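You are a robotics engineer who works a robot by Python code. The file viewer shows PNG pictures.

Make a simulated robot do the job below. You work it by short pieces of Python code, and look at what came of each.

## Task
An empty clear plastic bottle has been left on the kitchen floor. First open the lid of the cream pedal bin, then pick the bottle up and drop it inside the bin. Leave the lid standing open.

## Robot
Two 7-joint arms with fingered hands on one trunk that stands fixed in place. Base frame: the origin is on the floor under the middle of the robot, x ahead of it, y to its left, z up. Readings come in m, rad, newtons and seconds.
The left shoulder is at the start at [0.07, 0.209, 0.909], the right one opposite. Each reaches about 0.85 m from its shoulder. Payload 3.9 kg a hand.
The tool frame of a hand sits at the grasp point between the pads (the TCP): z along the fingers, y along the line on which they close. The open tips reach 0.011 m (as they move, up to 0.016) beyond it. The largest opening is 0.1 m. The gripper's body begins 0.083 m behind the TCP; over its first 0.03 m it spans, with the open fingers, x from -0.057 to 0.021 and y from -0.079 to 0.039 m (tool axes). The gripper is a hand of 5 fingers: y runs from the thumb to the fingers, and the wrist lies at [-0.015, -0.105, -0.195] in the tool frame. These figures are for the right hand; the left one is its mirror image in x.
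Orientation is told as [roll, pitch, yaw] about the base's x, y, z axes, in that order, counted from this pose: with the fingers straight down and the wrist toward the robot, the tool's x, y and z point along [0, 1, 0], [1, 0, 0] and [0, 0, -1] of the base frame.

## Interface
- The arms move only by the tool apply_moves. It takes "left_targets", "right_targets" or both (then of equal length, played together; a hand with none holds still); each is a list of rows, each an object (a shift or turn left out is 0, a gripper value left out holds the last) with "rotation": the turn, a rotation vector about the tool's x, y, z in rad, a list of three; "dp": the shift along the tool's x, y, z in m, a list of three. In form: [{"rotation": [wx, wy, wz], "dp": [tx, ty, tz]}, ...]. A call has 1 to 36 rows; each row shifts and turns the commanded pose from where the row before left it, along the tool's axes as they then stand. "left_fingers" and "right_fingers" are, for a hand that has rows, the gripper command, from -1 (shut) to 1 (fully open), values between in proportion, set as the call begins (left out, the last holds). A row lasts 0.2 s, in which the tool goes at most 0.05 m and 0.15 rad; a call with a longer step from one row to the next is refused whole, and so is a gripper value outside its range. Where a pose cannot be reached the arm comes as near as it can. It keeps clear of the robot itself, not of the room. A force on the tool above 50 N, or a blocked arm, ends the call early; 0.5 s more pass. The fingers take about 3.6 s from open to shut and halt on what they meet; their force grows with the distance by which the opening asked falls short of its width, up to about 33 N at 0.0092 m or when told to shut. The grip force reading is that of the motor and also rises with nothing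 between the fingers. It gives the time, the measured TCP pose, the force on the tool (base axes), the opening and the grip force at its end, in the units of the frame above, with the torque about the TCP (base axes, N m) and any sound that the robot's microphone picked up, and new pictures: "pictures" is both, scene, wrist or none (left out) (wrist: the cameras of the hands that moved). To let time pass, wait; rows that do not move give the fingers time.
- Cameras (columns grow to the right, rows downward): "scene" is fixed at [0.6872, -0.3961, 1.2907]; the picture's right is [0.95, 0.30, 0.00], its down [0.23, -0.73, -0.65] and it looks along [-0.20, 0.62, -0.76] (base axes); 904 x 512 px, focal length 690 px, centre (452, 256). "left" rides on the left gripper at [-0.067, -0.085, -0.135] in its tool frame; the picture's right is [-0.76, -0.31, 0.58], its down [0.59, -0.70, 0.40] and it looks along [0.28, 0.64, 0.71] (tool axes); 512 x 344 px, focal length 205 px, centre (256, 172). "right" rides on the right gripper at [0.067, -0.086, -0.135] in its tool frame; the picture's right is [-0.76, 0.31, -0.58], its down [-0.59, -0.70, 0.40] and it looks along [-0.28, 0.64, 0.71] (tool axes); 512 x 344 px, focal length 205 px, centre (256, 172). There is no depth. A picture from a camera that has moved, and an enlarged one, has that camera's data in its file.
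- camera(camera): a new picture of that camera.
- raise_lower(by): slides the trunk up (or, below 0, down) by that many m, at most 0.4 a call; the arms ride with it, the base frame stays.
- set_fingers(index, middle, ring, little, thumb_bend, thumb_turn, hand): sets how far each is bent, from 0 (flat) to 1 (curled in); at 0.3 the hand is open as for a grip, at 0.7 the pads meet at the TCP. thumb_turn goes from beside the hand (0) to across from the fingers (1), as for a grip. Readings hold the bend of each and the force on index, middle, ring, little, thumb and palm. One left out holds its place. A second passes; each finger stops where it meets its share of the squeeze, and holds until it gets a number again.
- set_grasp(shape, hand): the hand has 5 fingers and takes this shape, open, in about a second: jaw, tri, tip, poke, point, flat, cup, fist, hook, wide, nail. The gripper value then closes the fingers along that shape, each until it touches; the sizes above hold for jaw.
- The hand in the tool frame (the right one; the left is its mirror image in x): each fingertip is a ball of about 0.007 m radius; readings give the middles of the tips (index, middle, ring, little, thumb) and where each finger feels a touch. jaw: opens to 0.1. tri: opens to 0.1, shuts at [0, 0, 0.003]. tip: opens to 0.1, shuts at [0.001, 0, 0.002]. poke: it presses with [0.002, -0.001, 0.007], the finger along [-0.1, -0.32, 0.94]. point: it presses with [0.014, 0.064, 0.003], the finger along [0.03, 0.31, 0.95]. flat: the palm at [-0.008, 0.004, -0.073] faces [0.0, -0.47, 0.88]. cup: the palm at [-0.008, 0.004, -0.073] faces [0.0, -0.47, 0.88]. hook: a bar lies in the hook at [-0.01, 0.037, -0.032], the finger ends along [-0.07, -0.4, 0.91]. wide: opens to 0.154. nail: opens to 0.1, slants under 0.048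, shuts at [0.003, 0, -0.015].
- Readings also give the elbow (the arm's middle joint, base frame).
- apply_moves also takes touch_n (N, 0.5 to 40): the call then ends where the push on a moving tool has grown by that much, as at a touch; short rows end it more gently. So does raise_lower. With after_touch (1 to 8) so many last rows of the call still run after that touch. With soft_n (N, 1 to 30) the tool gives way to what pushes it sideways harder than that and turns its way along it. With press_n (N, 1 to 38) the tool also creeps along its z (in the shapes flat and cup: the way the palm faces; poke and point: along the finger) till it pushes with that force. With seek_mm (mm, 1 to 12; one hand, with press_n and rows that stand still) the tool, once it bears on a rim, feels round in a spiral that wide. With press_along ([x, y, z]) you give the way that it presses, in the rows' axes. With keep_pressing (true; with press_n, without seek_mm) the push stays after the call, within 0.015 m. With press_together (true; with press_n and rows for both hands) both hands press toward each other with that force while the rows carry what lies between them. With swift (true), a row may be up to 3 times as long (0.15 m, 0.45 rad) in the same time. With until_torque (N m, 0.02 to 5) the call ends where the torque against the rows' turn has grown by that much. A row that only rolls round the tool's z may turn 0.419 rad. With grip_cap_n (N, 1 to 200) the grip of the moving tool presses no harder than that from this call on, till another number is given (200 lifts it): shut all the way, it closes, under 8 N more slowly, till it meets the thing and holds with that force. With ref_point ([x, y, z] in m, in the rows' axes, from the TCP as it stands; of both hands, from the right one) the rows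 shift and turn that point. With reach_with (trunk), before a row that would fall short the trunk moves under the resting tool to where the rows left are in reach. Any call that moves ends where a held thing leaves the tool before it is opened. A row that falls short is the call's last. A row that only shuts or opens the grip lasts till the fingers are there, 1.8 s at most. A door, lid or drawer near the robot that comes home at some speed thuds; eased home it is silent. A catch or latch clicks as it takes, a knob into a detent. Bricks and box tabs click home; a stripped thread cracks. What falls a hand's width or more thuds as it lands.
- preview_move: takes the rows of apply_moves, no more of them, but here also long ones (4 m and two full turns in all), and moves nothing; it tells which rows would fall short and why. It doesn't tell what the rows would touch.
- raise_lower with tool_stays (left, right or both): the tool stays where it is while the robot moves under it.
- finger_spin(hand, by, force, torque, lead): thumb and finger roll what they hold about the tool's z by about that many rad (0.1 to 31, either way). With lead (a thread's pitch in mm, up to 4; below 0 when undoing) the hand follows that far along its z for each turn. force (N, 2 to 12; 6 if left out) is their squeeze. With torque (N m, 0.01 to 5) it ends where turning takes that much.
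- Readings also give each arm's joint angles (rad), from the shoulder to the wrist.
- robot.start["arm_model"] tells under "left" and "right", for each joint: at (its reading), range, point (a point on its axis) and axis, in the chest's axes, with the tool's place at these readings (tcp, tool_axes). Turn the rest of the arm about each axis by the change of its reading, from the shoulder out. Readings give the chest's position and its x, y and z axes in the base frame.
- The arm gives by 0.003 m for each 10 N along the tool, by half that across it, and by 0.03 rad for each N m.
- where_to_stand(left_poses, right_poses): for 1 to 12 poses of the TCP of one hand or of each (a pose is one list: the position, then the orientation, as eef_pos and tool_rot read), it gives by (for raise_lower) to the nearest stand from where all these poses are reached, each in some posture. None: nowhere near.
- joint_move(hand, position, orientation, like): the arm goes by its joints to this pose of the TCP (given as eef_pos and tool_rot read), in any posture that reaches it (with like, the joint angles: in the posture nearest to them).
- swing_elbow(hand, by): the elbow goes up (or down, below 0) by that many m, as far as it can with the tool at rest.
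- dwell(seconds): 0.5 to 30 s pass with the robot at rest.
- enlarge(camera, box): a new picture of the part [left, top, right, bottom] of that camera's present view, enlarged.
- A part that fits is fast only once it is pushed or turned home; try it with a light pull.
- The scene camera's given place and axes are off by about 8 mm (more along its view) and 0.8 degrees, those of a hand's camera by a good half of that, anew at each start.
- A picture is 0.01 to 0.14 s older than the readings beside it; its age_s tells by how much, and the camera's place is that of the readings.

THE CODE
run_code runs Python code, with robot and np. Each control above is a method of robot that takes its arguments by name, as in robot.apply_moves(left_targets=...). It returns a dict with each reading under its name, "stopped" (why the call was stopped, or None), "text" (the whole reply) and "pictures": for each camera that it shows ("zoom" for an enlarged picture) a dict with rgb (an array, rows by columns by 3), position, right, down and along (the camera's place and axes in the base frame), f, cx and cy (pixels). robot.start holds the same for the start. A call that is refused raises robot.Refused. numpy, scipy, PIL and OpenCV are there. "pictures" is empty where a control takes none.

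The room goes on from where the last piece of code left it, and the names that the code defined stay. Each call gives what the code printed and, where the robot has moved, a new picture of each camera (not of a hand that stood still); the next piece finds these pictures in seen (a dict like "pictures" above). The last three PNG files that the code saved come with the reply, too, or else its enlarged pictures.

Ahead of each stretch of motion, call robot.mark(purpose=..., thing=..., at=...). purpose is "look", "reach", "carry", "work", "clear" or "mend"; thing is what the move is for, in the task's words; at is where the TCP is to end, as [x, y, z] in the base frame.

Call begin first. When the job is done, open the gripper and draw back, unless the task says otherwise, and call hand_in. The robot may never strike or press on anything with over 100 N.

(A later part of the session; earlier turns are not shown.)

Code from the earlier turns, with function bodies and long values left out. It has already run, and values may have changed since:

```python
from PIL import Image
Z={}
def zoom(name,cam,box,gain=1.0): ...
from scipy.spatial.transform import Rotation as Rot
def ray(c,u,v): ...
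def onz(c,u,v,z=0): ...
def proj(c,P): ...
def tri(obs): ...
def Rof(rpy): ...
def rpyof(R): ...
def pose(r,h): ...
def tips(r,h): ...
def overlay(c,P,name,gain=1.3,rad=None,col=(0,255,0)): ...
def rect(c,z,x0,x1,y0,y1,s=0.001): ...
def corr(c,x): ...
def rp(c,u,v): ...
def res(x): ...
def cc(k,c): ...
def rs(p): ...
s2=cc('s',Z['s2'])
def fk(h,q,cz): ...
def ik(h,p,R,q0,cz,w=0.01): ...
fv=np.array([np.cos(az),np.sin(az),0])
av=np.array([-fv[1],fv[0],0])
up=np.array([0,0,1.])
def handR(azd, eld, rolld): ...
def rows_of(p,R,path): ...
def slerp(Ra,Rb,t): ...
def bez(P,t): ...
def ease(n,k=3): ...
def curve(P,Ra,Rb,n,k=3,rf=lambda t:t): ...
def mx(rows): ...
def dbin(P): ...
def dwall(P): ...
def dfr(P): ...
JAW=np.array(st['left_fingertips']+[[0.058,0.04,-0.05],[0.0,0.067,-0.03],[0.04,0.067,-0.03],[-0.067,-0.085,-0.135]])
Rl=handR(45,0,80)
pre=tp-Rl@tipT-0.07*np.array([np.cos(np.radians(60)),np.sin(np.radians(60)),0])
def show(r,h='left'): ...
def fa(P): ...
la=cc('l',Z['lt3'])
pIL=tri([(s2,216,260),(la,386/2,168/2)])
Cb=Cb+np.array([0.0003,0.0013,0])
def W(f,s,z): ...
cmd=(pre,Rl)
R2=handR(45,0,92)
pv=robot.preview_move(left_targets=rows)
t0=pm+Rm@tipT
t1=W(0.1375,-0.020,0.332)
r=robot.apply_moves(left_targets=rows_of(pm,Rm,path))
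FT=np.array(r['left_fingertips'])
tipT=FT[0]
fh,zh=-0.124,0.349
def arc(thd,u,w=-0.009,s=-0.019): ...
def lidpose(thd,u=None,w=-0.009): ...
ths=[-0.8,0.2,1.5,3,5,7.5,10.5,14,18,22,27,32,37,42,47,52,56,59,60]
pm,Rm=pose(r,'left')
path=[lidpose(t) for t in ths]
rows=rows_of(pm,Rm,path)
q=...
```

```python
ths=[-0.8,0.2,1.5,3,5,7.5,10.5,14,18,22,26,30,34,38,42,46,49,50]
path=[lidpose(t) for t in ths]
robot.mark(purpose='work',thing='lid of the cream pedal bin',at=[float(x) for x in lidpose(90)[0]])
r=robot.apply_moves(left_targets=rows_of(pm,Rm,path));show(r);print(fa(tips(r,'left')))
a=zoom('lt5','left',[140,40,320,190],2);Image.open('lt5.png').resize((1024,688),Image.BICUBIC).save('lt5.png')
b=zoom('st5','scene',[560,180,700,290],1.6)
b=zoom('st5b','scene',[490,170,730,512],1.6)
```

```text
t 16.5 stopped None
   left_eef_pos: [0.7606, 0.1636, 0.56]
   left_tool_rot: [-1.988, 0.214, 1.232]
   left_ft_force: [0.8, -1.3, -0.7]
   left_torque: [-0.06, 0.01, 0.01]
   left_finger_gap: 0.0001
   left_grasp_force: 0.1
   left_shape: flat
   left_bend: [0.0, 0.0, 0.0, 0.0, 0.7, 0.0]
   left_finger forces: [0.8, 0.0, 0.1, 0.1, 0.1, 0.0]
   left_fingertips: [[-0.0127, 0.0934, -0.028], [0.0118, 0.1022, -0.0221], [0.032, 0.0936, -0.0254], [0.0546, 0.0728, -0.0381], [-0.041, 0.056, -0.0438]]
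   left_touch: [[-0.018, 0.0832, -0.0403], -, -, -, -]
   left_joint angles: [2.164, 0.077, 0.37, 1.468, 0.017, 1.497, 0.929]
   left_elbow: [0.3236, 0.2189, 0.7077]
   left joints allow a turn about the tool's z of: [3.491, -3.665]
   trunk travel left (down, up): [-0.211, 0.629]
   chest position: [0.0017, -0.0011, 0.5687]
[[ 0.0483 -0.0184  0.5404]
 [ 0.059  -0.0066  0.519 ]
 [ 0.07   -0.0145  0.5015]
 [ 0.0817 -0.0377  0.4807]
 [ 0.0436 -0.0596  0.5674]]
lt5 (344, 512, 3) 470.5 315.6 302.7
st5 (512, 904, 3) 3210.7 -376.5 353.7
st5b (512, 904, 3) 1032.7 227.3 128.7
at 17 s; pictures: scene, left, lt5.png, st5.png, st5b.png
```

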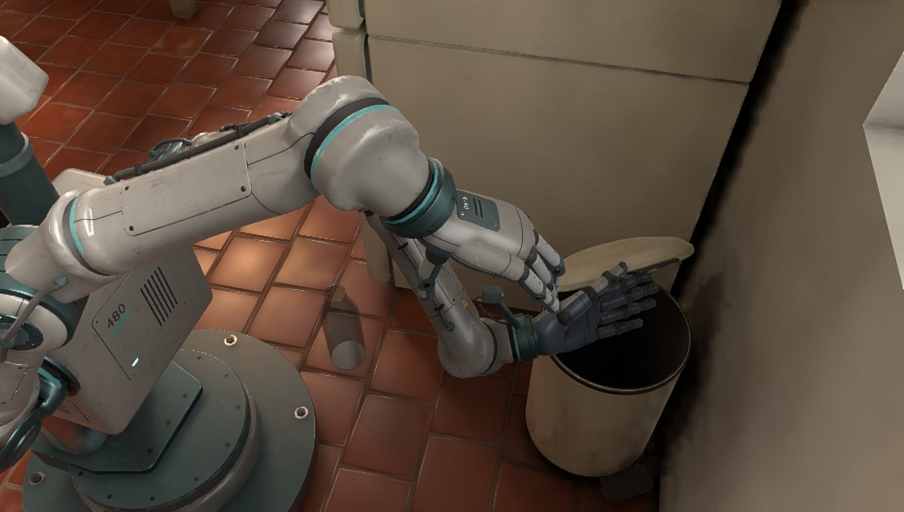

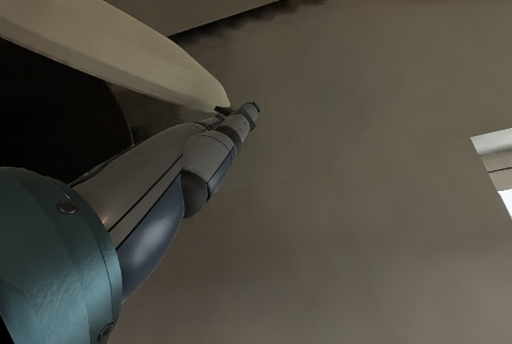

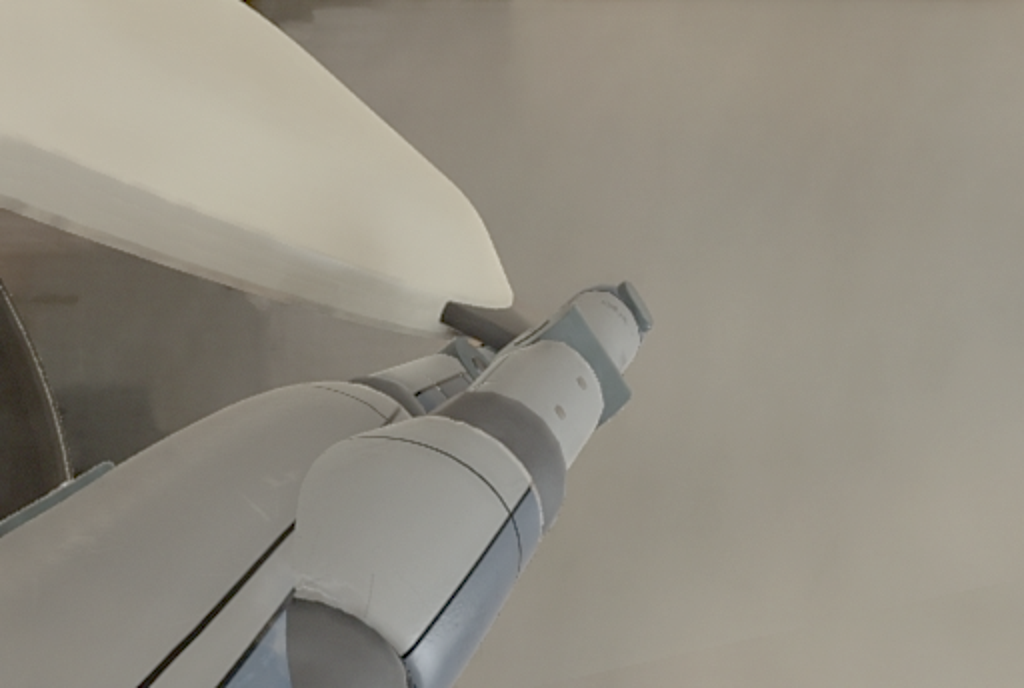

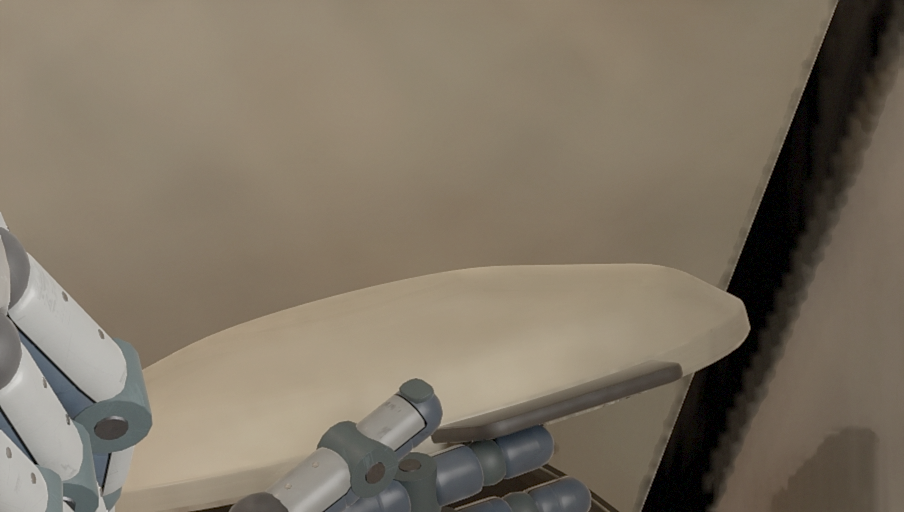

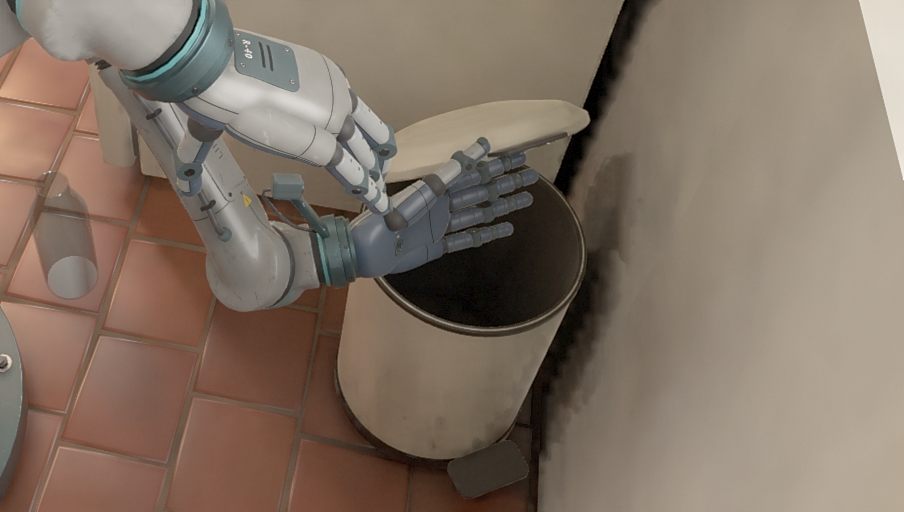

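```python
def ons(c,u,v,s):
    o,d=ray(c,u,v);return o+d*(s-(o-Cb)@av)/(d@av)
print('closed IL',fa(pIL[0]),fa(ons(cc('l',Z['lt4']),523/2,224/2,-0.039)))
A=fa(ons(cc('l',Z['lt5']),447/2,302/2,-0.039))[0];Bq=fa(ons(cc('s',Z['st5']),679,363,0.038))[0]
print(A,Bq)
for P in (fa(pIL[0])[0],A,Bq,fa(tips(r,'left'))[0]):
    print(np.hypot(P[0]-fh,P[2]-zh),np.degrees(np.arctan2(P[2]-zh,P[0]-fh)))
pm,Rm=pose(r,'left');P=fa(pm+Rm@np.array([-0.018,0.0832,-0.0403]))[0];print(P,np.hypot(P[0]-fh,P[2]-zh),np.degrees(np.arctan2(P[2]-zh,P[0]-fh)))
```

```text
closed IL [[ 0.1197 -0.0392  0.3517]] [[ 0.1214 -0.039   0.3536]]
[ 0.0332 -0.039   0.5344] [0.0408 0.038  0.546 ]
0.24372505473365957 0.6438825470563108
0.24306639691970897 49.71632539198072
0.25689588143968906 50.086985482697216
0.257544774707968 48.01011140799207
[ 0.0423 -0.034   0.5425] 0.25508300289565644 49.32308371387355
at 17 s; pictures: none, as the robot has not moved
```

```python
ths=[52,55,59,63,67,71,75,78,81,83,84]
path=[lidpose(t) for t in ths]
r=robot.apply_moves(left_targets=rows_of(pm,Rm,path));show(r);print(fa(tips(r,'left')))
a=zoom('lt6','left',[140,40,320,190],2);Image.open('lt6.png').resize((1024,688),Image.BICUBIC).save('lt6.png')
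b=zoom('st6','scene',[530,120,690,260],1.6)
```

```text
t 19.2 stopped None
   left_eef_pos: [0.672, 0.2732, 0.6303]
   left_tool_rot: [-2.049, 0.245, 1.222]
   left_ft_force: [-0.1, 0.3, -0.6]
   left_torque: [-0.01, 0.01, 0.01]
   left_finger_gap: 0.0932
   left_grasp_force: 0.0
   left_shape: flat
   left_bend: [0.0, 0.0, 0.0, 0.0, 0.7, 0.0]
   left_finger forces: [0.1, 0.0, 0.0, 0.0, 0.1, 0.1]
   left_fingertips: [[-0.0121, 0.0922, -0.028], [0.0118, 0.1022, -0.0221], [0.032, 0.0936, -0.0254], [0.0546, 0.0728, -0.0381], [-0.041, 0.056, -0.0438]]
   left_joint angles: [2.576, 0.344, 0.19, 1.948, -0.166, 1.524, 1.054]
   left_elbow: [0.2402, 0.2993, 0.7847]
   left joints allow a turn about the tool's z of: [3.84, -3.665]
   trunk travel left (down, up): [-0.211, 0.629]
   chest position: [0.0017, -0.0011, 0.5687]
[[-0.0905 -0.0207  0.6059]
 [-0.0794 -0.0077  0.5855]
 [-0.0671 -0.0155  0.5687]
 [-0.054  -0.0386  0.5486]
 [-0.0978 -0.0611  0.6325]]
lt6 (344, 512, 3) 470.5 315.6 302.7
st6 (512, 904, 3) 2522.7 -125.8 497.4
at 19 s; pictures: scene, left, lt6.png, st6.png
```

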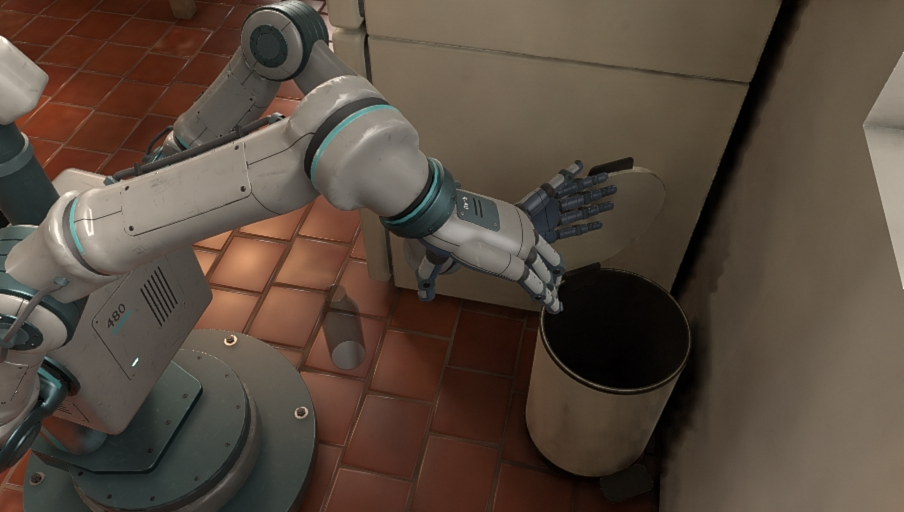

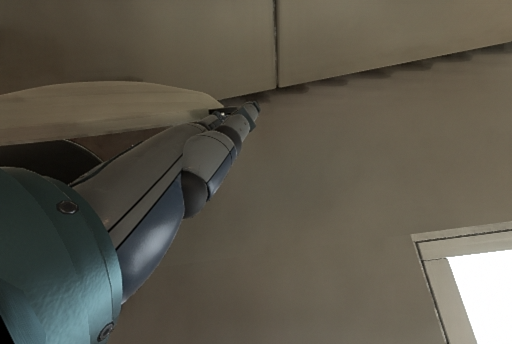

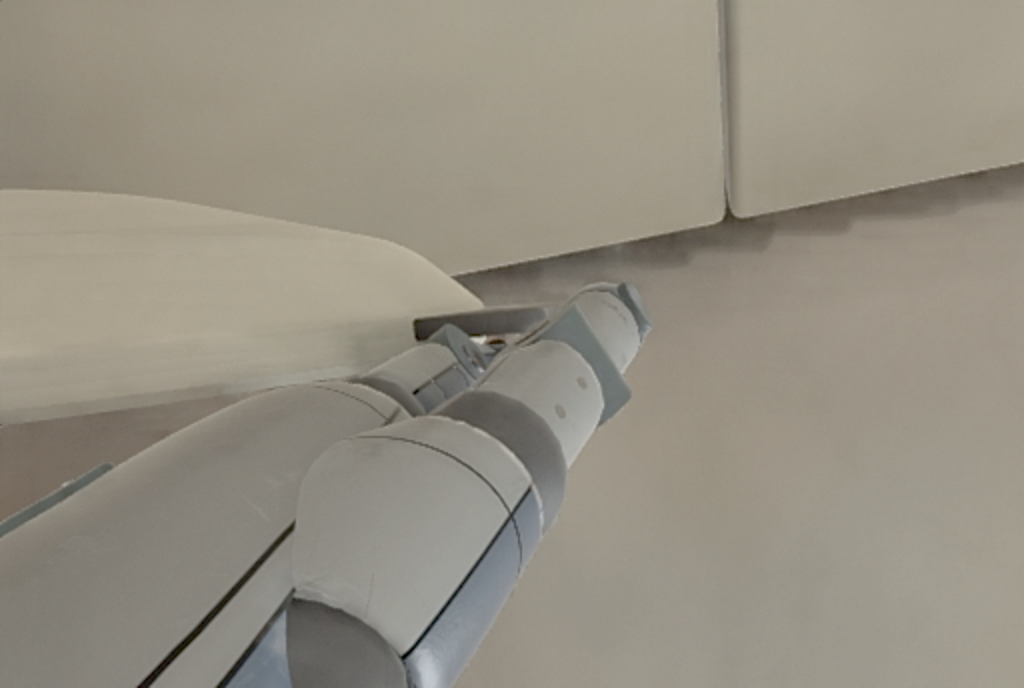

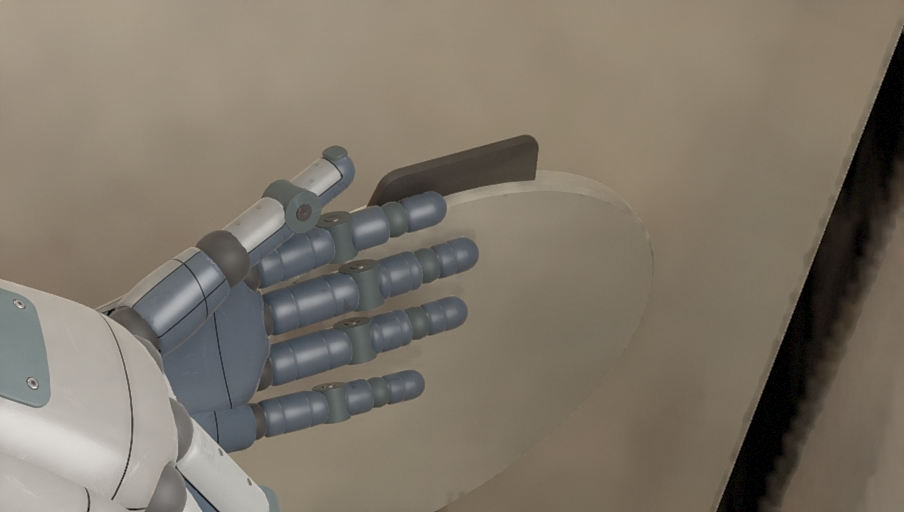

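```python
def lidang(c,u,v,s=0.036):
    P=fa(ons(c,u,v,s))[0];return np.hypot(P[0]-fh,P[2]-zh),np.degrees(np.arctan2(P[2]-zh,P[0]-fh))
print(lidang(cc('s',Z['st6']),535,179,0.038))
pm,Rm=pose(r,'left')
path=[lidpose(t) for t in np.arange(85,97.1,1)]
robot.mark(purpose='work',thing='lid of the cream pedal bin',at=[float(x) for x in path[-1][0]])
r=robot.apply_moves(left_targets=rows_of(pm,Rm,path),touch_n=1.3);show(r);print(fa(tips(r,'left')))
a=zoom('lt7','left',[140,40,320,190],2);Image.open('lt7.png').resize((1024,688),Image.BICUBIC).save('lt7.png')
b=zoom('st7','scene',[500,100,690,290],1.6)
```

```text
(np.float64(0.24457197334963665), np.float64(84.89160658240301))
t 22.1 stopped stopped in row 12 (left hand): the force on the tool changed by as much as was asked; the commanded pose now lies on the row's line, as far along as the tool got
   left_eef_pos: [0.6449, 0.3087, 0.6308]
   left_tool_rot: [-2.068, 0.243, 1.208]
   left_ft_force: [-0.2, 0.3, 0.2]
   left_torque: [-0.03, -0.02, 0.02]
   left_finger_gap: 0.0932
   left_grasp_force: 0.1
   left_shape: flat
   left_bend: [0.01, 0.0, 0.0, 0.0, 0.7, 0.0]
   left_finger forces: [0.4, 0.0, 0.0, 0.1, 0.1, 0.0]
   left_fingertips: [[-0.0119, 0.0919, -0.0269], [0.0118, 0.1022, -0.0221], [0.032, 0.0936, -0.0254], [0.0546, 0.0728, -0.0381], [-0.041, 0.056, -0.0438]]
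   left_touch: [[-0.015, 0.0815, -0.0467], -, -, -, -]
   left_joint angles: [2.665, 0.417, 0.084, 2.046, -0.281, 1.531, 1.112]
   left_elbow: [0.2182, 0.3227, 0.7894]
   left joints allow a turn about the tool's z of: [4.712, -1.396]
   trunk travel left (down, up): [-0.211, 0.629]
   chest position: [0.0017, -0.0011, 0.5687]
   stopped in row 12 (left hand): the force on the tool changed by as much as was asked; the commanded pose now lies on the row's line, as far along as the tool got
[[-0.1332 -0.0185  0.6064]
 [-0.1227 -0.0058  0.5859]
 [-0.1102 -0.0135  0.5692]
 [-0.0971 -0.0364  0.5491]
 [-0.1423 -0.0595  0.632 ]]
lt7 (344, 512, 3) 470.5 315.6 302.7
st7 (512, 904, 3) 1858.8 66.7 420.4
at 22 s; pictures: scene, left, lt7.png, st7.png
```

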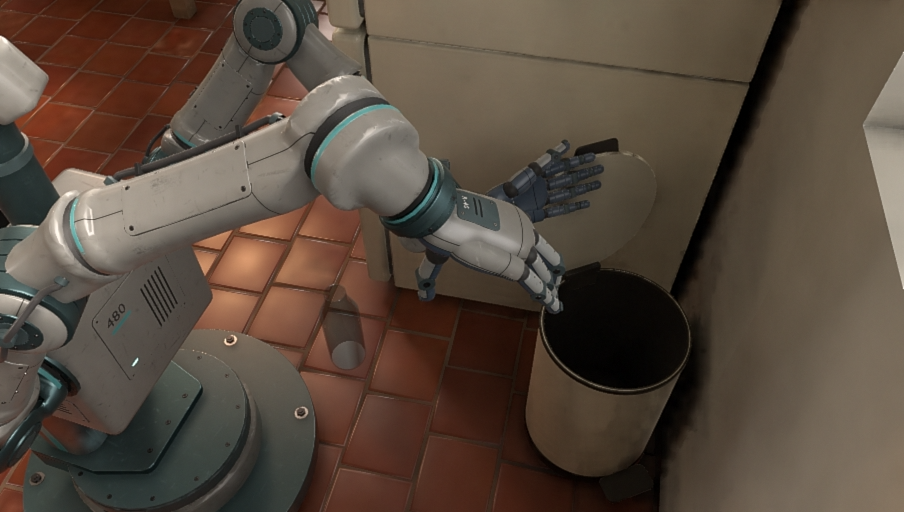

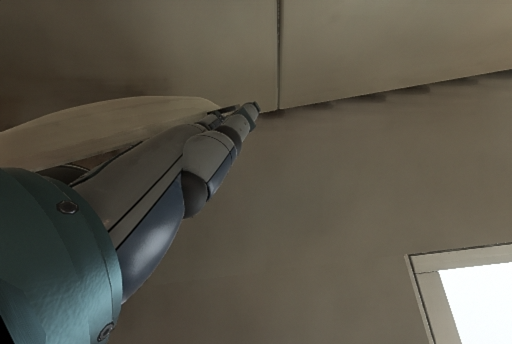

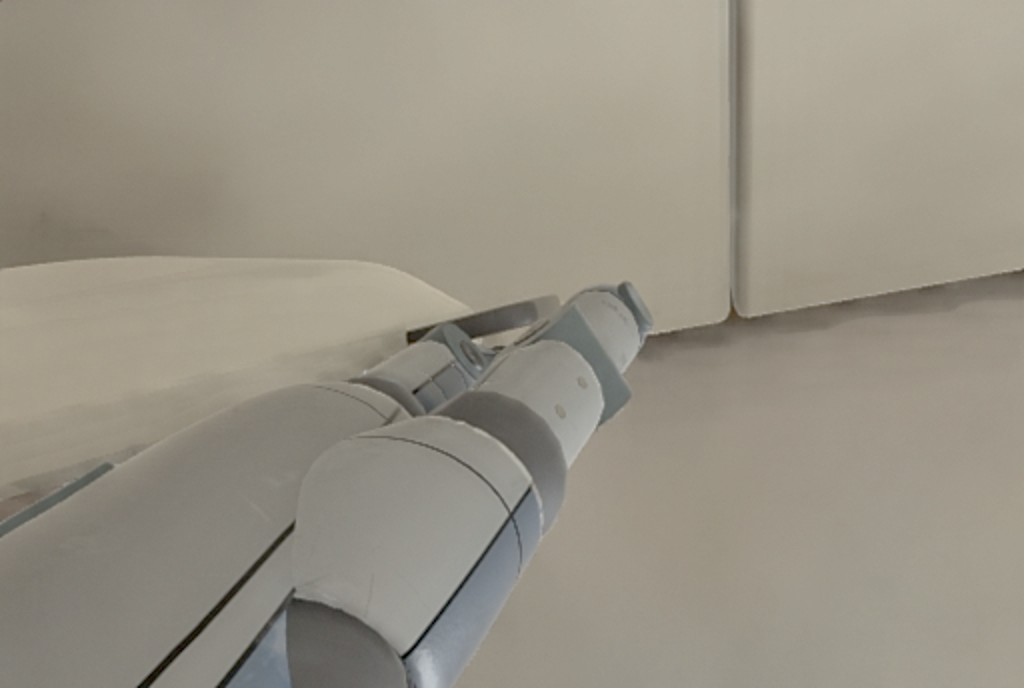

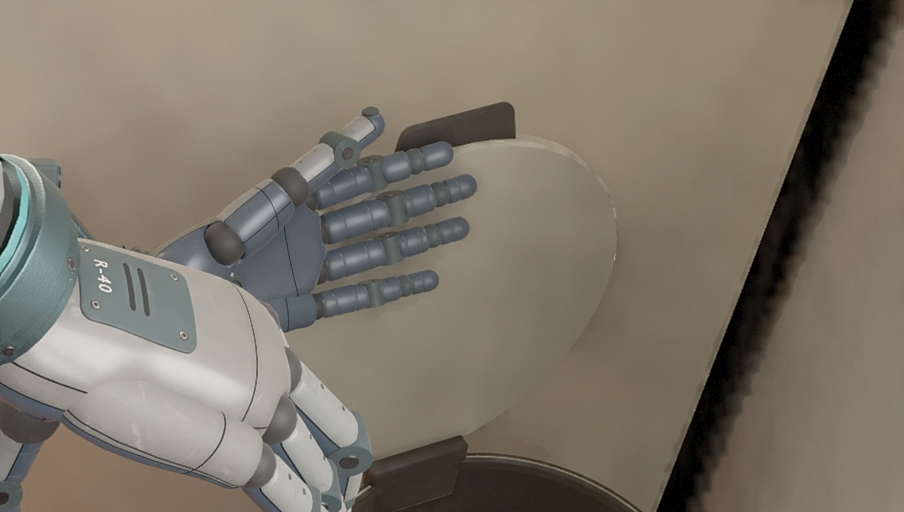

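```python
print('lid',lidang(cc('s',Z['st7']),516,138,0.038))
b=zoom('sb2','scene',[300,275,390,380],1.3);sb=cc('s',b)
Bt=np.array([0.2256,0.3122,0])
th=np.linspace(0,2*np.pi,40)
prof=[(0.002,0.037),(0.08,0.039),(0.165,0.039),(0.205,0.0215),(0.226,0.0215)]
overlay(sb,np.vstack([Bt+np.c_[rr*np.cos(th),rr*np.sin(th),0*th+z] for z,rr in prof]),'sb2o')
def down(y): return Rof([0,0,np.radians(y)])
PP=[(Bt+[0,0,0.29],55),(Bt+[0,0,0.214],55),(np.array([0.73,0.295,0.61]),25),(np.array([0.73,0.295,0.34]),25)]
print(robot.where_to_stand(left_poses=[list(p)+[0,0,np.radians(y)] for p,y in PP])['text'])
for cz in (0.70,0.74,0.78):
    q=np.array(r['left_joint angles'])
    for p,y in PP:
        q,e=ik('left',p,down(y),q,cz);print(cz,q.round(2),round(e,3),fk('left',q,cz)[2][3].round(2))
```

```text
lid (np.float64(0.24536617269312616), np.float64(94.5632213779238))
sb2 (512, 904, 3) 3363.6 973.8 -92.6
by: None
0.7 [ 1.78 -0.25 -0.12  2.51  0.2   1.23  0.51] 0.02 [0.35 0.14 0.73]
0.7 [ 1.56 -0.22 -0.15  2.33  0.16  1.27  0.53] 0.0 [0.35 0.15 0.67]
0.7 [ 2.31 -0.05 -0.26  1.05  0.22 -0.77  0.56] 0.0 [0.3  0.2  0.87]
0.7 [ 1.76 -0.07 -0.33  0.94  0.16 -0.3   0.54] 0.0 [0.36 0.2  0.73]
0.74 [ 1.71 -0.05 -0.11  2.46  0.08  1.37  0.35] 0.0 [0.36 0.2  0.75]
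0.74 [ 1.46 -0.03 -0.09  2.19  0.11  1.35  0.33] 0.0 [0.35 0.2  0.68]
0.74 [ 2.26 -0.06 -0.26  1.1   0.19 -0.67  0.54] 0.0 [0.31 0.2  0.9 ]
0.74 [ 1.63 -0.06 -0.35  0.82  0.15 -0.29  0.58] 0.0 [0.36 0.2  0.73]
0.78 [ 1.58 -0.02 -0.09  2.32  0.09  1.38  0.32] 0.0 [0.36 0.2  0.75]
0.78 [ 1.35  0.   -0.08  2.04  0.13  1.33  0.29] 0.0 [0.34 0.21 0.69]
0.78 [ 2.2  -0.07 -0.28  1.12  0.19 -0.57  0.52] 0.0 [0.32 0.2  0.93]
0.78 [ 1.48 -0.04 -0.39  0.64  0.16 -0.32  0.63] 0.0 [0.35 0.21 0.73]
at 22 s; pictures: scene, sb2.png, sb2o.png
```

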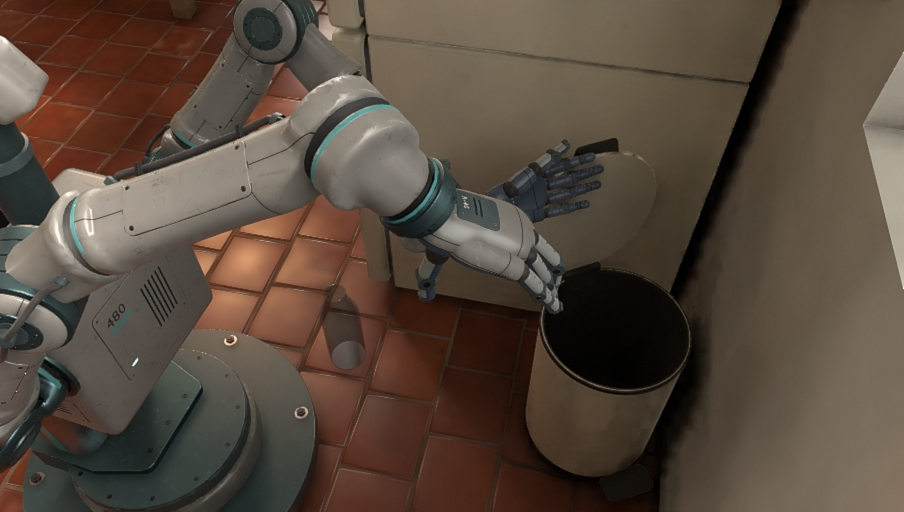

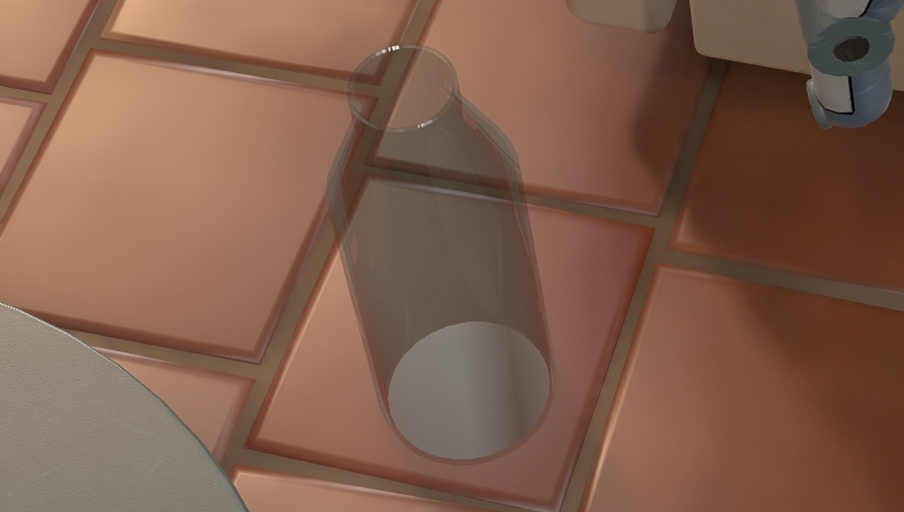

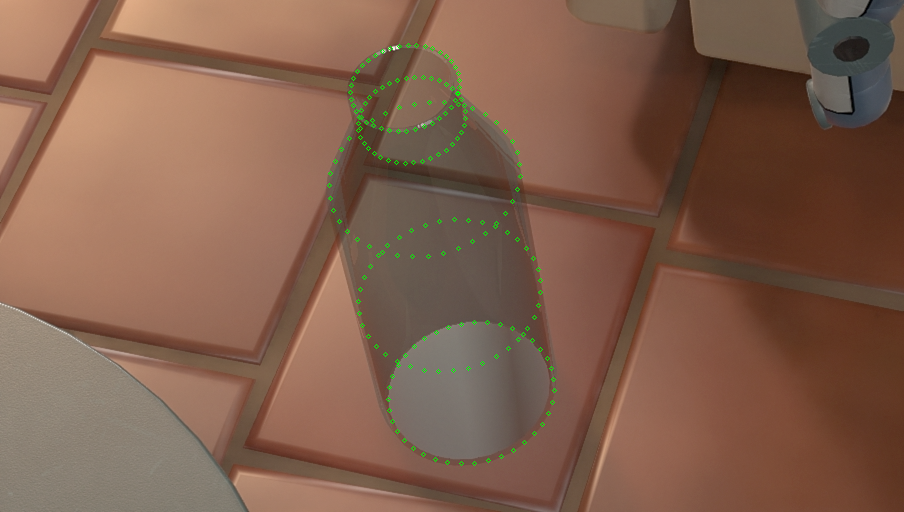

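```python
for y in (25,45,70,90):
    print(y,[robot.where_to_stand(left_poses=[list(Bt+[0,0,z])+[0,0,np.radians(y)]])['text'] for z in (0.214,0.26)])
for z in (0.61,0.42,0.34):
    print(z,robot.where_to_stand(left_poses=[[0.73,0.295,z,0,0,np.radians(25)]])['text'])
for y in (45,70,90):
  for z in (0.36,0.42):
    print(y,z,robot.where_to_stand(left_poses=[list(Bt+[0,0,0.214])+[0,0,np.radians(y)],list(Bt+[0.01,0,0.26])+[0,0,np.radians(y)],[0.73,0.295,0.61,0,0,0.4],[0.73,0.295,z,0,0,0.4]])['text'])
```

```text
25 ['by: 0.1', 'by: 0.2']
45 ['by: 0.1', 'by: 0.2']
70 ['by: 0.1', 'by: 0.2']
90 ['by: 0.1', 'by: 0.1']
0.61 by: 0.2
0.42 by: 0.0
0.34 by: 0.0
45 0.36 by: None
45 0.42 by: 0.2
70 0.36 by: None
70 0.42 by: 0.2
90 0.36 by: 0.1
90 0.42 by: 0.1
at 22 s; pictures: scene
```

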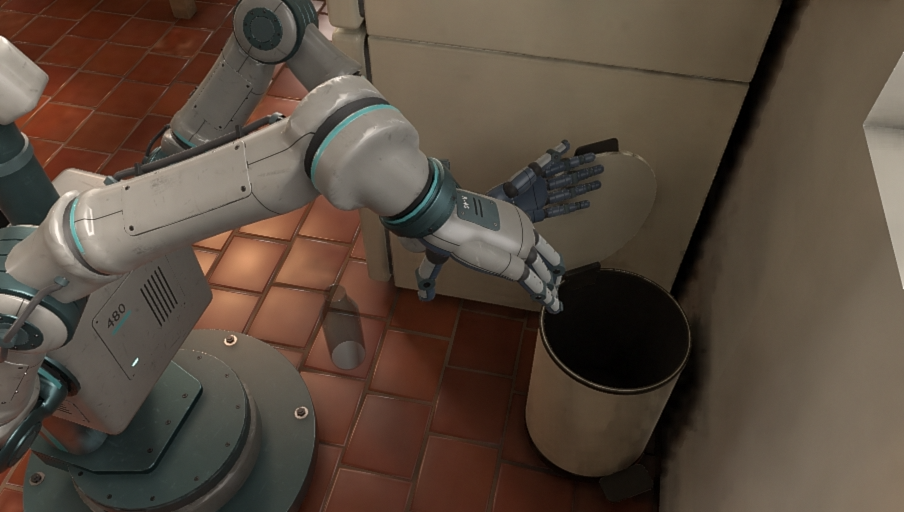

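```python
tl=np.radians(94.5);ul=fv*np.cos(tl)+up*np.sin(tl);nl=fv*np.sin(tl)-up*np.cos(tl);H=W(fh,0,zh)
def dlid(P):
    P=np.atleast_2d(P)-H;u,n,s=P@ul,P@nl,P@av
    d1=np.maximum(np.hypot(u-0.124,s)-0.127,0);d2=np.hypot(np.maximum(abs(s)-0.04,0),np.maximum(abs(u-0.25)-0.021,0))
    return np.hypot(np.minimum(d1,d2),np.maximum(abs(n+0.006)-0.008,0))
FLAT=np.vstack([FT,[[0.05,0.02,-0.07],[0.04,-0.02,-0.1],[0,0.02,-0.085],[-0.067,-0.085,-0.135],[0.015,-0.105,-0.195]]])
def check(path,q,cz,pts):
    for p,R in path:
        q,e=ik('left',p,R,q,cz);P=p+pts@R.T;J=fk('left',q,cz)[2];A=np.linspace(J[3],J[5],12)
        print(p.round(3),q.round(2),round(e,3),'elb',J[3].round(2),'lid',dlid(P).min().round(3),dlid(A).min().round(3),'bin',dbin(P).min().round(3),'fr',dfr(np.vstack([P,A])).min().round(2))
    return q
pm,Rm=pose(r,'left');Rg=down(50)
Rmid=slerp(Rm,Rg,0.75);pmid=np.array([0.51,0.24,0.50])
path=curve([pm,[0.655,0.235,0.625],[0.57,0.22,0.57],pmid],Rm,Rmid,15,rf=lambda t:t**1.15)
rows=rows_of(pm,Rm,path);print(mx(rows))
q=check(path,np.array(r['left_joint angles']),0.5687,FLAT)
print(robot.preview_move(left_targets=rows)['text'])
ppre=Bt+[0.004,-0.003,0.268]
path2=curve([pmid,[0.40,0.27,0.38],[0.26,0.30,0.32],ppre],Rmid,Rg,13)
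q=check([(pmid,Rmid)]+path2,q,0.74,JAW)
```

```text
(np.float64(0.017698222523580186), np.float64(0.13894331971226045))
[0.646 0.303 0.63 ] [ 2.67  0.41  0.09  2.05 -0.26  1.51  1.1 ] 0.0 elb [0.22 0.32 0.79] lid 0.014 0.162 bin 0.169 fr 0.13
[0.645 0.291 0.628] [ 2.7   0.4   0.1   2.07 -0.23  1.46  1.06] 0.0 elb [0.21 0.32 0.8 ] lid 0.023 0.171 bin 0.168 fr 0.14
[0.642 0.275 0.623] [ 2.74  0.39  0.11  2.11 -0.16  1.38  1.  ] 0.0 elb [0.2  0.31 0.8 ] lid 0.033 0.186 bin 0.166 fr 0.16
[0.634 0.261 0.616] [ 2.79  0.37  0.1   2.16 -0.1   1.3   0.94] 0.0 elb [0.19 0.31 0.81] lid 0.041 0.201 bin 0.163 fr 0.17
[0.624 0.25  0.606] [ 2.86  0.36  0.09  2.22 -0.03  1.2   0.88] 0.0 elb [0.17 0.31 0.82] lid 0.042 0.217 bin 0.158 fr 0.18
[0.611 0.243 0.596] [2.92 0.34 0.08 2.26 0.05 1.1  0.81] 0.0 elb [0.16 0.3  0.83] lid 0.038 0.231 bin 0.155 fr 0.18
[0.599 0.237 0.585] [2.97 0.5  0.12 2.31 0.14 1.06 0.52] 0.0 elb [0.14 0.34 0.81] lid 0.029 0.244 bin 0.154 fr 0.14
[0.585 0.234 0.574] [2.97 0.8  0.22 2.34 0.24 1.13 0.04] 0.0 elb [0.13 0.41 0.77] lid 0.024 0.255 bin 0.155 fr 0.07
[0.572 0.232 0.562] [ 2.97  0.96  0.29  2.36  0.35  1.18 -0.29] 0.0 elb [0.13 0.44 0.73] lid 0.017 0.265 bin 0.158 fr 0.05
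[0.559 0.232 0.55 ] [ 2.97  1.04  0.34  2.37  0.46  1.24 -0.56] 0.0 elb [0.12 0.45 0.72] lid 0.014 0.273 bin 0.162 fr 0.03
[0.546 0.233 0.538] [ 2.97  1.08  0.38  2.38  0.56  1.3  -0.77] 0.0 elb [0.12 0.46 0.71] lid 0.014 0.279 bin 0.161 fr 0.03
[0.534 0.234 0.526] [ 2.97  1.08  0.4   2.37  0.66  1.35 -0.95] 0.0 elb [0.12 0.46 0.71] lid 0.014 0.283 bin 0.161 fr 0.03
[0.522 0.237 0.513] [ 2.97  1.05  0.41  2.36  0.76  1.39 -1.11] 0.0 elb [0.12 0.45 0.71] lid 0.016 0.285 bin 0.159 fr 0.03
[0.514 0.239 0.504] [ 2.97  1.02  0.41  2.34  0.82  1.41 -1.19] 0.0 elb [0.12 0.45 0.72] lid 0.017 0.285 bin 0.156 fr 0.04
[0.51 0.24 0.5 ] [ 2.96  1.    0.42  2.34  0.85  1.42 -1.24] 0.0 elb [0.13 0.45 0.73] lid 0.018 0.284 bin 0.154 fr 0.04
every row is in reach
left fingertips at the last pose, as now bent (base frame): [[0.558, 0.318, 0.531], [0.549, 0.336, 0.515], [0.527, 0.341, 0.508], [0.494, 0.337, 0.507], [0.552, 0.279, 0.559]]
[0.51 0.24 0.5 ] [ 2.43  0.97  0.37  2.35  0.3   1.33 -0.76] 0.0 elb [0.2  0.44 0.85] lid 0.052 0.284 bin 0.141 fr 0.05
[0.502 0.242 0.492] [ 2.42  0.97  0.35  2.36  0.28  1.34 -0.76] 0.0 elb [0.2  0.44 0.85] lid 0.053 0.285 bin 0.14 fr 0.05
[0.487 0.246 0.476] [ 2.41  0.98  0.31  2.39  0.24  1.35 -0.75] 0.0 elb [0.2  0.44 0.85] lid 0.059 0.287 bin 0.14 fr 0.05
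[0.463 0.252 0.453] [ 2.39  0.98  0.25  2.42  0.17  1.37 -0.74] 0.0 elb [0.2  0.44 0.84] lid 0.072 0.293 bin 0.145 fr 0.05
[0.438 0.259 0.432] [ 2.36  0.98  0.19  2.45  0.11  1.4  -0.72] 0.0 elb [0.21 0.44 0.84] lid 0.092 0.301 bin 0.157 fr 0.05
[0.412 0.265 0.411] [ 2.32  0.97  0.14  2.48  0.04  1.42 -0.7 ] 0.0 elb [0.21 0.44 0.83] lid 0.117 0.312 bin 0.176 fr 0.05
[0.385 0.272 0.391] [ 2.27  0.96  0.09  2.5  -0.03  1.46 -0.68] 0.0 elb [0.22 0.44 0.83] lid 0.143 0.324 bin 0.199 fr 0.05
[0.358 0.278 0.371] [ 2.21  0.94  0.06  2.51 -0.11  1.49 -0.66] 0.0 elb [0.23 0.44 0.82] lid 0.172 0.338 bin 0.225 fr 0.05
[0.331 0.284 0.352] [ 2.12  0.92  0.03  2.51 -0.18  1.54 -0.64] 0.0 elb [0.23 0.44 0.81] lid 0.201 0.351 bin 0.252 fr 0.06
[0.304 0.291 0.334] [ 2.02  0.9   0.02  2.51 -0.25  1.58 -0.62] 0.0 elb [0.24 0.43 0.79] lid 0.23 0.359 bin 0.279 fr 0.06
[0.277 0.297 0.314] [ 1.91  0.88  0.02  2.49 -0.31  1.63 -0.6 ] 0.0 elb [0.25 0.43 0.77] lid 0.26 0.362 bin 0.306 fr 0.07
[0.251 0.303 0.293] [ 1.78  0.85  0.04  2.45 -0.35  1.68 -0.59] 0.0 elb [0.26 0.42 0.75] lid 0.29 0.358 bin 0.33 fr 0.07
[0.236 0.307 0.277] [ 1.69  0.83  0.07  2.41 -0.37  1.7  -0.58] 0.0 elb [0.27 0.42 0.73] lid 0.309 0.352 bin 0.345 fr 0.08
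[0.23  0.309 0.268] [ 1.64  0.82  0.09  2.38 -0.37  1.71 -0.58] 0.0 elb [0.27 0.42 0.72] lid 0.318 0.348 bin 0.35 fr 0.08
at 22 s; pictures: scene
```

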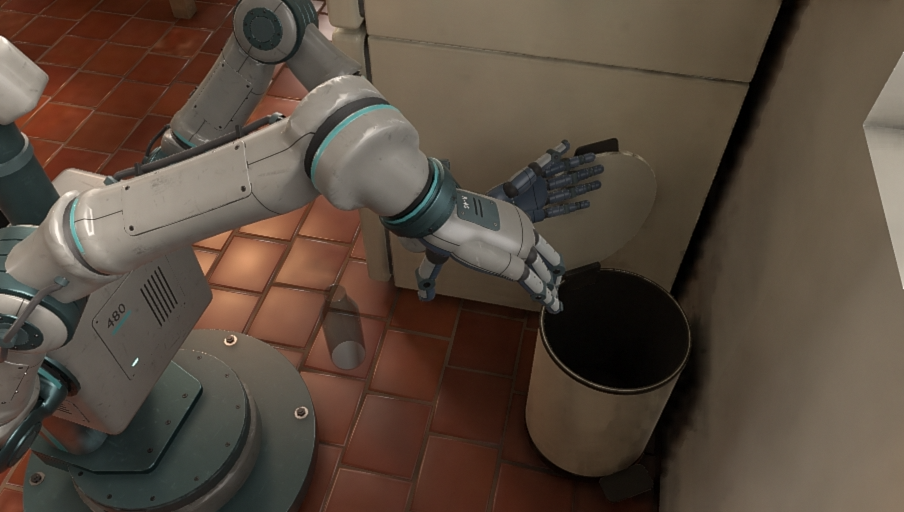

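```python
Rg=down(55)
Rmid=slerp(Rm,Rg,0.18);pmid=np.array([0.665,0.225,0.60])
path=curve([pm,pm+0.035*fv,pmid],Rm,Rmid,6,k=2)
rows=rows_of(pm,Rm,path);print(mx(rows))
q=check(path,np.array(r['left_joint angles']),0.5687,FLAT)
print(robot.preview_move(left_targets=rows)['text'])
path2=curve([pmid,[0.53,0.15,0.47],[0.30,0.28,0.33],ppre],Rmid,Rg,18)
print(mx(rows_of(pmid,Rmid,path2)))
q=check([(pmid,Rmid)]+path2,q,0.745,JAW)
```

```text
(np.float64(0.018786149253390776), np.float64(0.07615828289148956))
[0.65  0.301 0.63 ] [ 2.67  0.41  0.1   2.04 -0.25  1.49  1.09] 0.0 elb [0.22 0.32 0.79] lid 0.018 0.16 bin 0.169 fr 0.14
[0.658 0.284 0.627] [ 2.67  0.39  0.13  2.03 -0.18  1.42  1.04] 0.0 elb [0.22 0.32 0.79] lid 0.035 0.167 bin 0.167 fr 0.15
[0.662 0.267 0.62 ] [ 2.68  0.37  0.15  2.03 -0.12  1.36  0.99] 0.0 elb [0.22 0.31 0.8 ] lid 0.051 0.177 bin 0.163 fr 0.17
[0.664 0.25  0.613] [ 2.68  0.34  0.17  2.04 -0.05  1.31  0.93] 0.0 elb [0.22 0.3  0.8 ] lid 0.065 0.187 bin 0.158 fr 0.18
[0.665 0.233 0.604] [2.69 0.32 0.2  2.05 0.02 1.26 0.88] 0.0 elb [0.22 0.29 0.8 ] lid 0.079 0.199 bin 0.153 fr 0.2
[0.665 0.225 0.6  ] [2.69 0.31 0.21 2.05 0.05 1.23 0.85] 0.0 elb [0.22 0.29 0.81] lid 0.085 0.204 bin 0.15 fr 0.2
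every row is in reach
left fingertips at the last pose, as now bent (base frame): [[0.671, 0.321, 0.593], [0.681, 0.324, 0.569], [0.675, 0.314, 0.549], [0.658, 0.293, 0.529], [0.641, 0.3, 0.625]]
(np.float64(0.03541864828178617), np.float64(0.1084197777274678))
[0.665 0.225 0.6  ] [ 2.19  0.16  0.15  1.91 -0.22  1.6   1.03] 0.0 elb [0.32 0.25 0.89] lid 0.096 0.204 bin 0.151 fr 0.23
[0.657 0.221 0.592] [ 2.2   0.15  0.14  1.94 -0.21  1.6   1.01] 0.0 elb [0.32 0.25 0.89] lid 0.094 0.211 bin 0.145 fr 0.24
[0.64  0.214 0.577] [ 2.21  0.13  0.14  2.   -0.2   1.59  0.98] 0.0 elb [0.32 0.24 0.89] lid 0.087 0.224 bin 0.135 fr 0.24
[0.614 0.207 0.554] [ 2.22  0.11  0.13  2.08 -0.18  1.59  0.94] 0.0 elb [0.32 0.24 0.89] lid 0.073 0.242 bin 0.128 fr 0.25
[0.587 0.203 0.532] [ 2.22  0.08  0.12  2.16 -0.17  1.58  0.91] 0.0 elb [0.32 0.23 0.9 ] lid 0.061 0.26 bin 0.118 fr 0.25
[0.56  0.202 0.51 ] [ 2.22  0.06  0.11  2.23 -0.15  1.57  0.87] 0.0 elb [0.32 0.22 0.9 ] lid 0.059 0.277 bin 0.113 fr 0.24
[0.532 0.204 0.488] [ 2.22  0.04  0.1   2.29 -0.14  1.56  0.84] 0.0 elb [0.32 0.22 0.89] lid 0.067 0.293 bin 0.115 fr 0.24
[0.504 0.208 0.467] [ 2.2   0.02  0.08  2.35 -0.13  1.54  0.81] 0.0 elb [0.32 0.21 0.89] lid 0.079 0.308 bin 0.124 fr 0.23
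[0.475 0.213 0.446] [ 2.18  0.01  0.06  2.39 -0.12  1.53  0.77] 0.0 elb [0.32 0.21 0.89] lid 0.096 0.321 bin 0.138 fr 0.22
[0.447 0.221 0.426] [ 2.15 -0.01  0.04  2.43 -0.11  1.51  0.74] 0.0 elb [0.33 0.2  0.88] lid 0.115 0.334 bin 0.157 fr 0.21
[0.419 0.229 0.406] [ 2.11 -0.03  0.02  2.46 -0.09  1.49  0.71] 0.0 elb [0.33 0.2  0.87] lid 0.136 0.345 bin 0.177 fr 0.2
[0.391 0.239 0.386] [ 2.06 -0.05  0.    2.48 -0.08  1.47  0.68] 0.0 elb [0.34 0.19 0.85] lid 0.16 0.352 bin 0.201 fr 0.18
[0.364 0.25  0.367] [ 2.01 -0.07 -0.02  2.49 -0.06  1.46  0.64] 0.0 elb [0.34 0.19 0.84] lid 0.186 0.356 bin 0.226 fr 0.17
[0.336 0.261 0.348] [ 1.94 -0.08 -0.04  2.48 -0.04  1.43  0.61] 0.0 elb [0.35 0.19 0.82] lid 0.212 0.356 bin 0.252 fr 0.16
[0.309 0.273 0.328] [ 1.87 -0.1  -0.06  2.47 -0.01  1.41  0.57] 0.0 elb [0.35 0.18 0.8 ] lid 0.238 0.354 bin 0.279 fr 0.15
[0.282 0.285 0.309] [ 1.79 -0.11 -0.08  2.45  0.03  1.39  0.52] 0.0 elb [0.36 0.18 0.78] lid 0.266 0.348 bin 0.305 fr 0.13
[0.256 0.298 0.289] [ 1.71 -0.12 -0.1   2.41  0.07  1.35  0.47] 0.0 elb [0.36 0.18 0.76] lid 0.294 0.342 bin 0.331 fr 0.12
[0.238 0.306 0.275] [ 1.65 -0.12 -0.11  2.38  0.11  1.33  0.44] 0.0 elb [0.36 0.18 0.74] lid 0.313 0.336 bin 0.348 fr 0.11
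[0.23  0.309 0.268] [ 1.62 -0.12 -0.11  2.36  0.13  1.32  0.42] 0.0 elb [0.36 0.18 0.73] lid 0.322 0.333 bin 0.355 fr 0.11
at 22 s; pictures: scene
```

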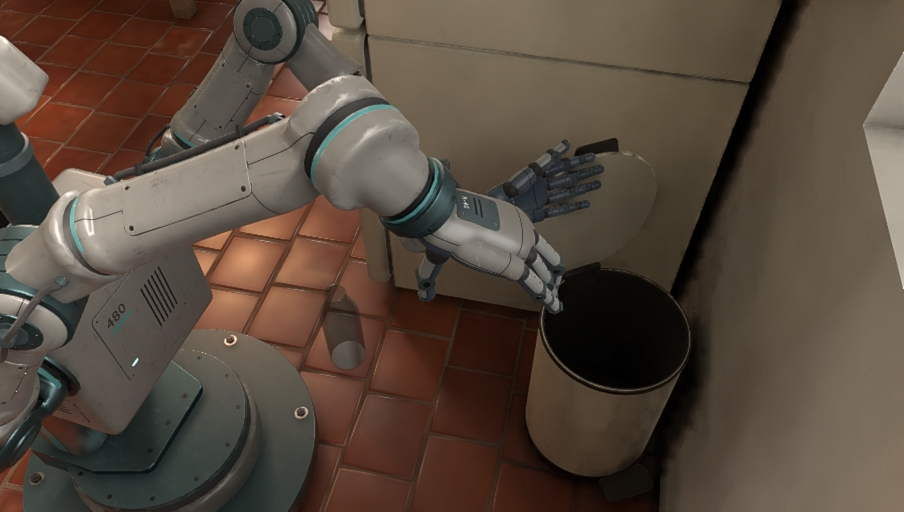

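```python
robot.mark(purpose='clear',thing='lid of the cream pedal bin',at=[float(x) for x in pmid])
r=robot.apply_moves(left_targets=rows);print(r['stopped'],r['left_eef_pos'])
if not r['stopped']:
    robot.mark(purpose='reach',thing='empty clear plastic bottle',at=[0.226,0.312,0.214])
    r=robot.set_grasp(shape='tri',hand='left')
    r=robot.raise_lower(by=0.18,tool_stays='both');show(r)
b=zoom('st8','scene',[500,100,690,290],1.6)
```

```text
None [0.6654, 0.2246, 0.5998]
t 27.8 stopped None
   left_eef_pos: [0.667, 0.225, 0.5995]
   left_tool_rot: [-1.692, 0.17, 1.215]
   left_ft_force: [-0.4, -0.3, 0.9]
   left_torque: [0.02, 0.04, -0.01]
   left_finger_gap: 0.0985
   left_grasp_force: 0.0
   left_shape: tri
   left_bend: [0.3, 0.3, 0.93, 0.95, 0.31, 0.98]
   left_finger forces: [0.0, 0.0, 0.0, 0.0, 0.0, 0.0]
   left_fingertips: [[-0.0088, 0.0557, -0.0002], [0.0088, 0.0573, 0.0039], [0.024, -0.0171, -0.0413], [0.0332, -0.0155, -0.0482], [-0.0001, -0.0582, 0.0035]]
   left_joint angles: [2.173, 0.164, 0.154, 1.895, -0.222, 1.602, 1.021]
   left_elbow: [0.321, 0.2507, 0.8868]
   trunk travel left (down, up): [-0.391, 0.449]
   chest position: [0.0002, -0.0011, 0.7511]
st8 (512, 904, 3) 1858.8 66.7 420.4
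at 28 s; pictures: scene, left, st8.png
```

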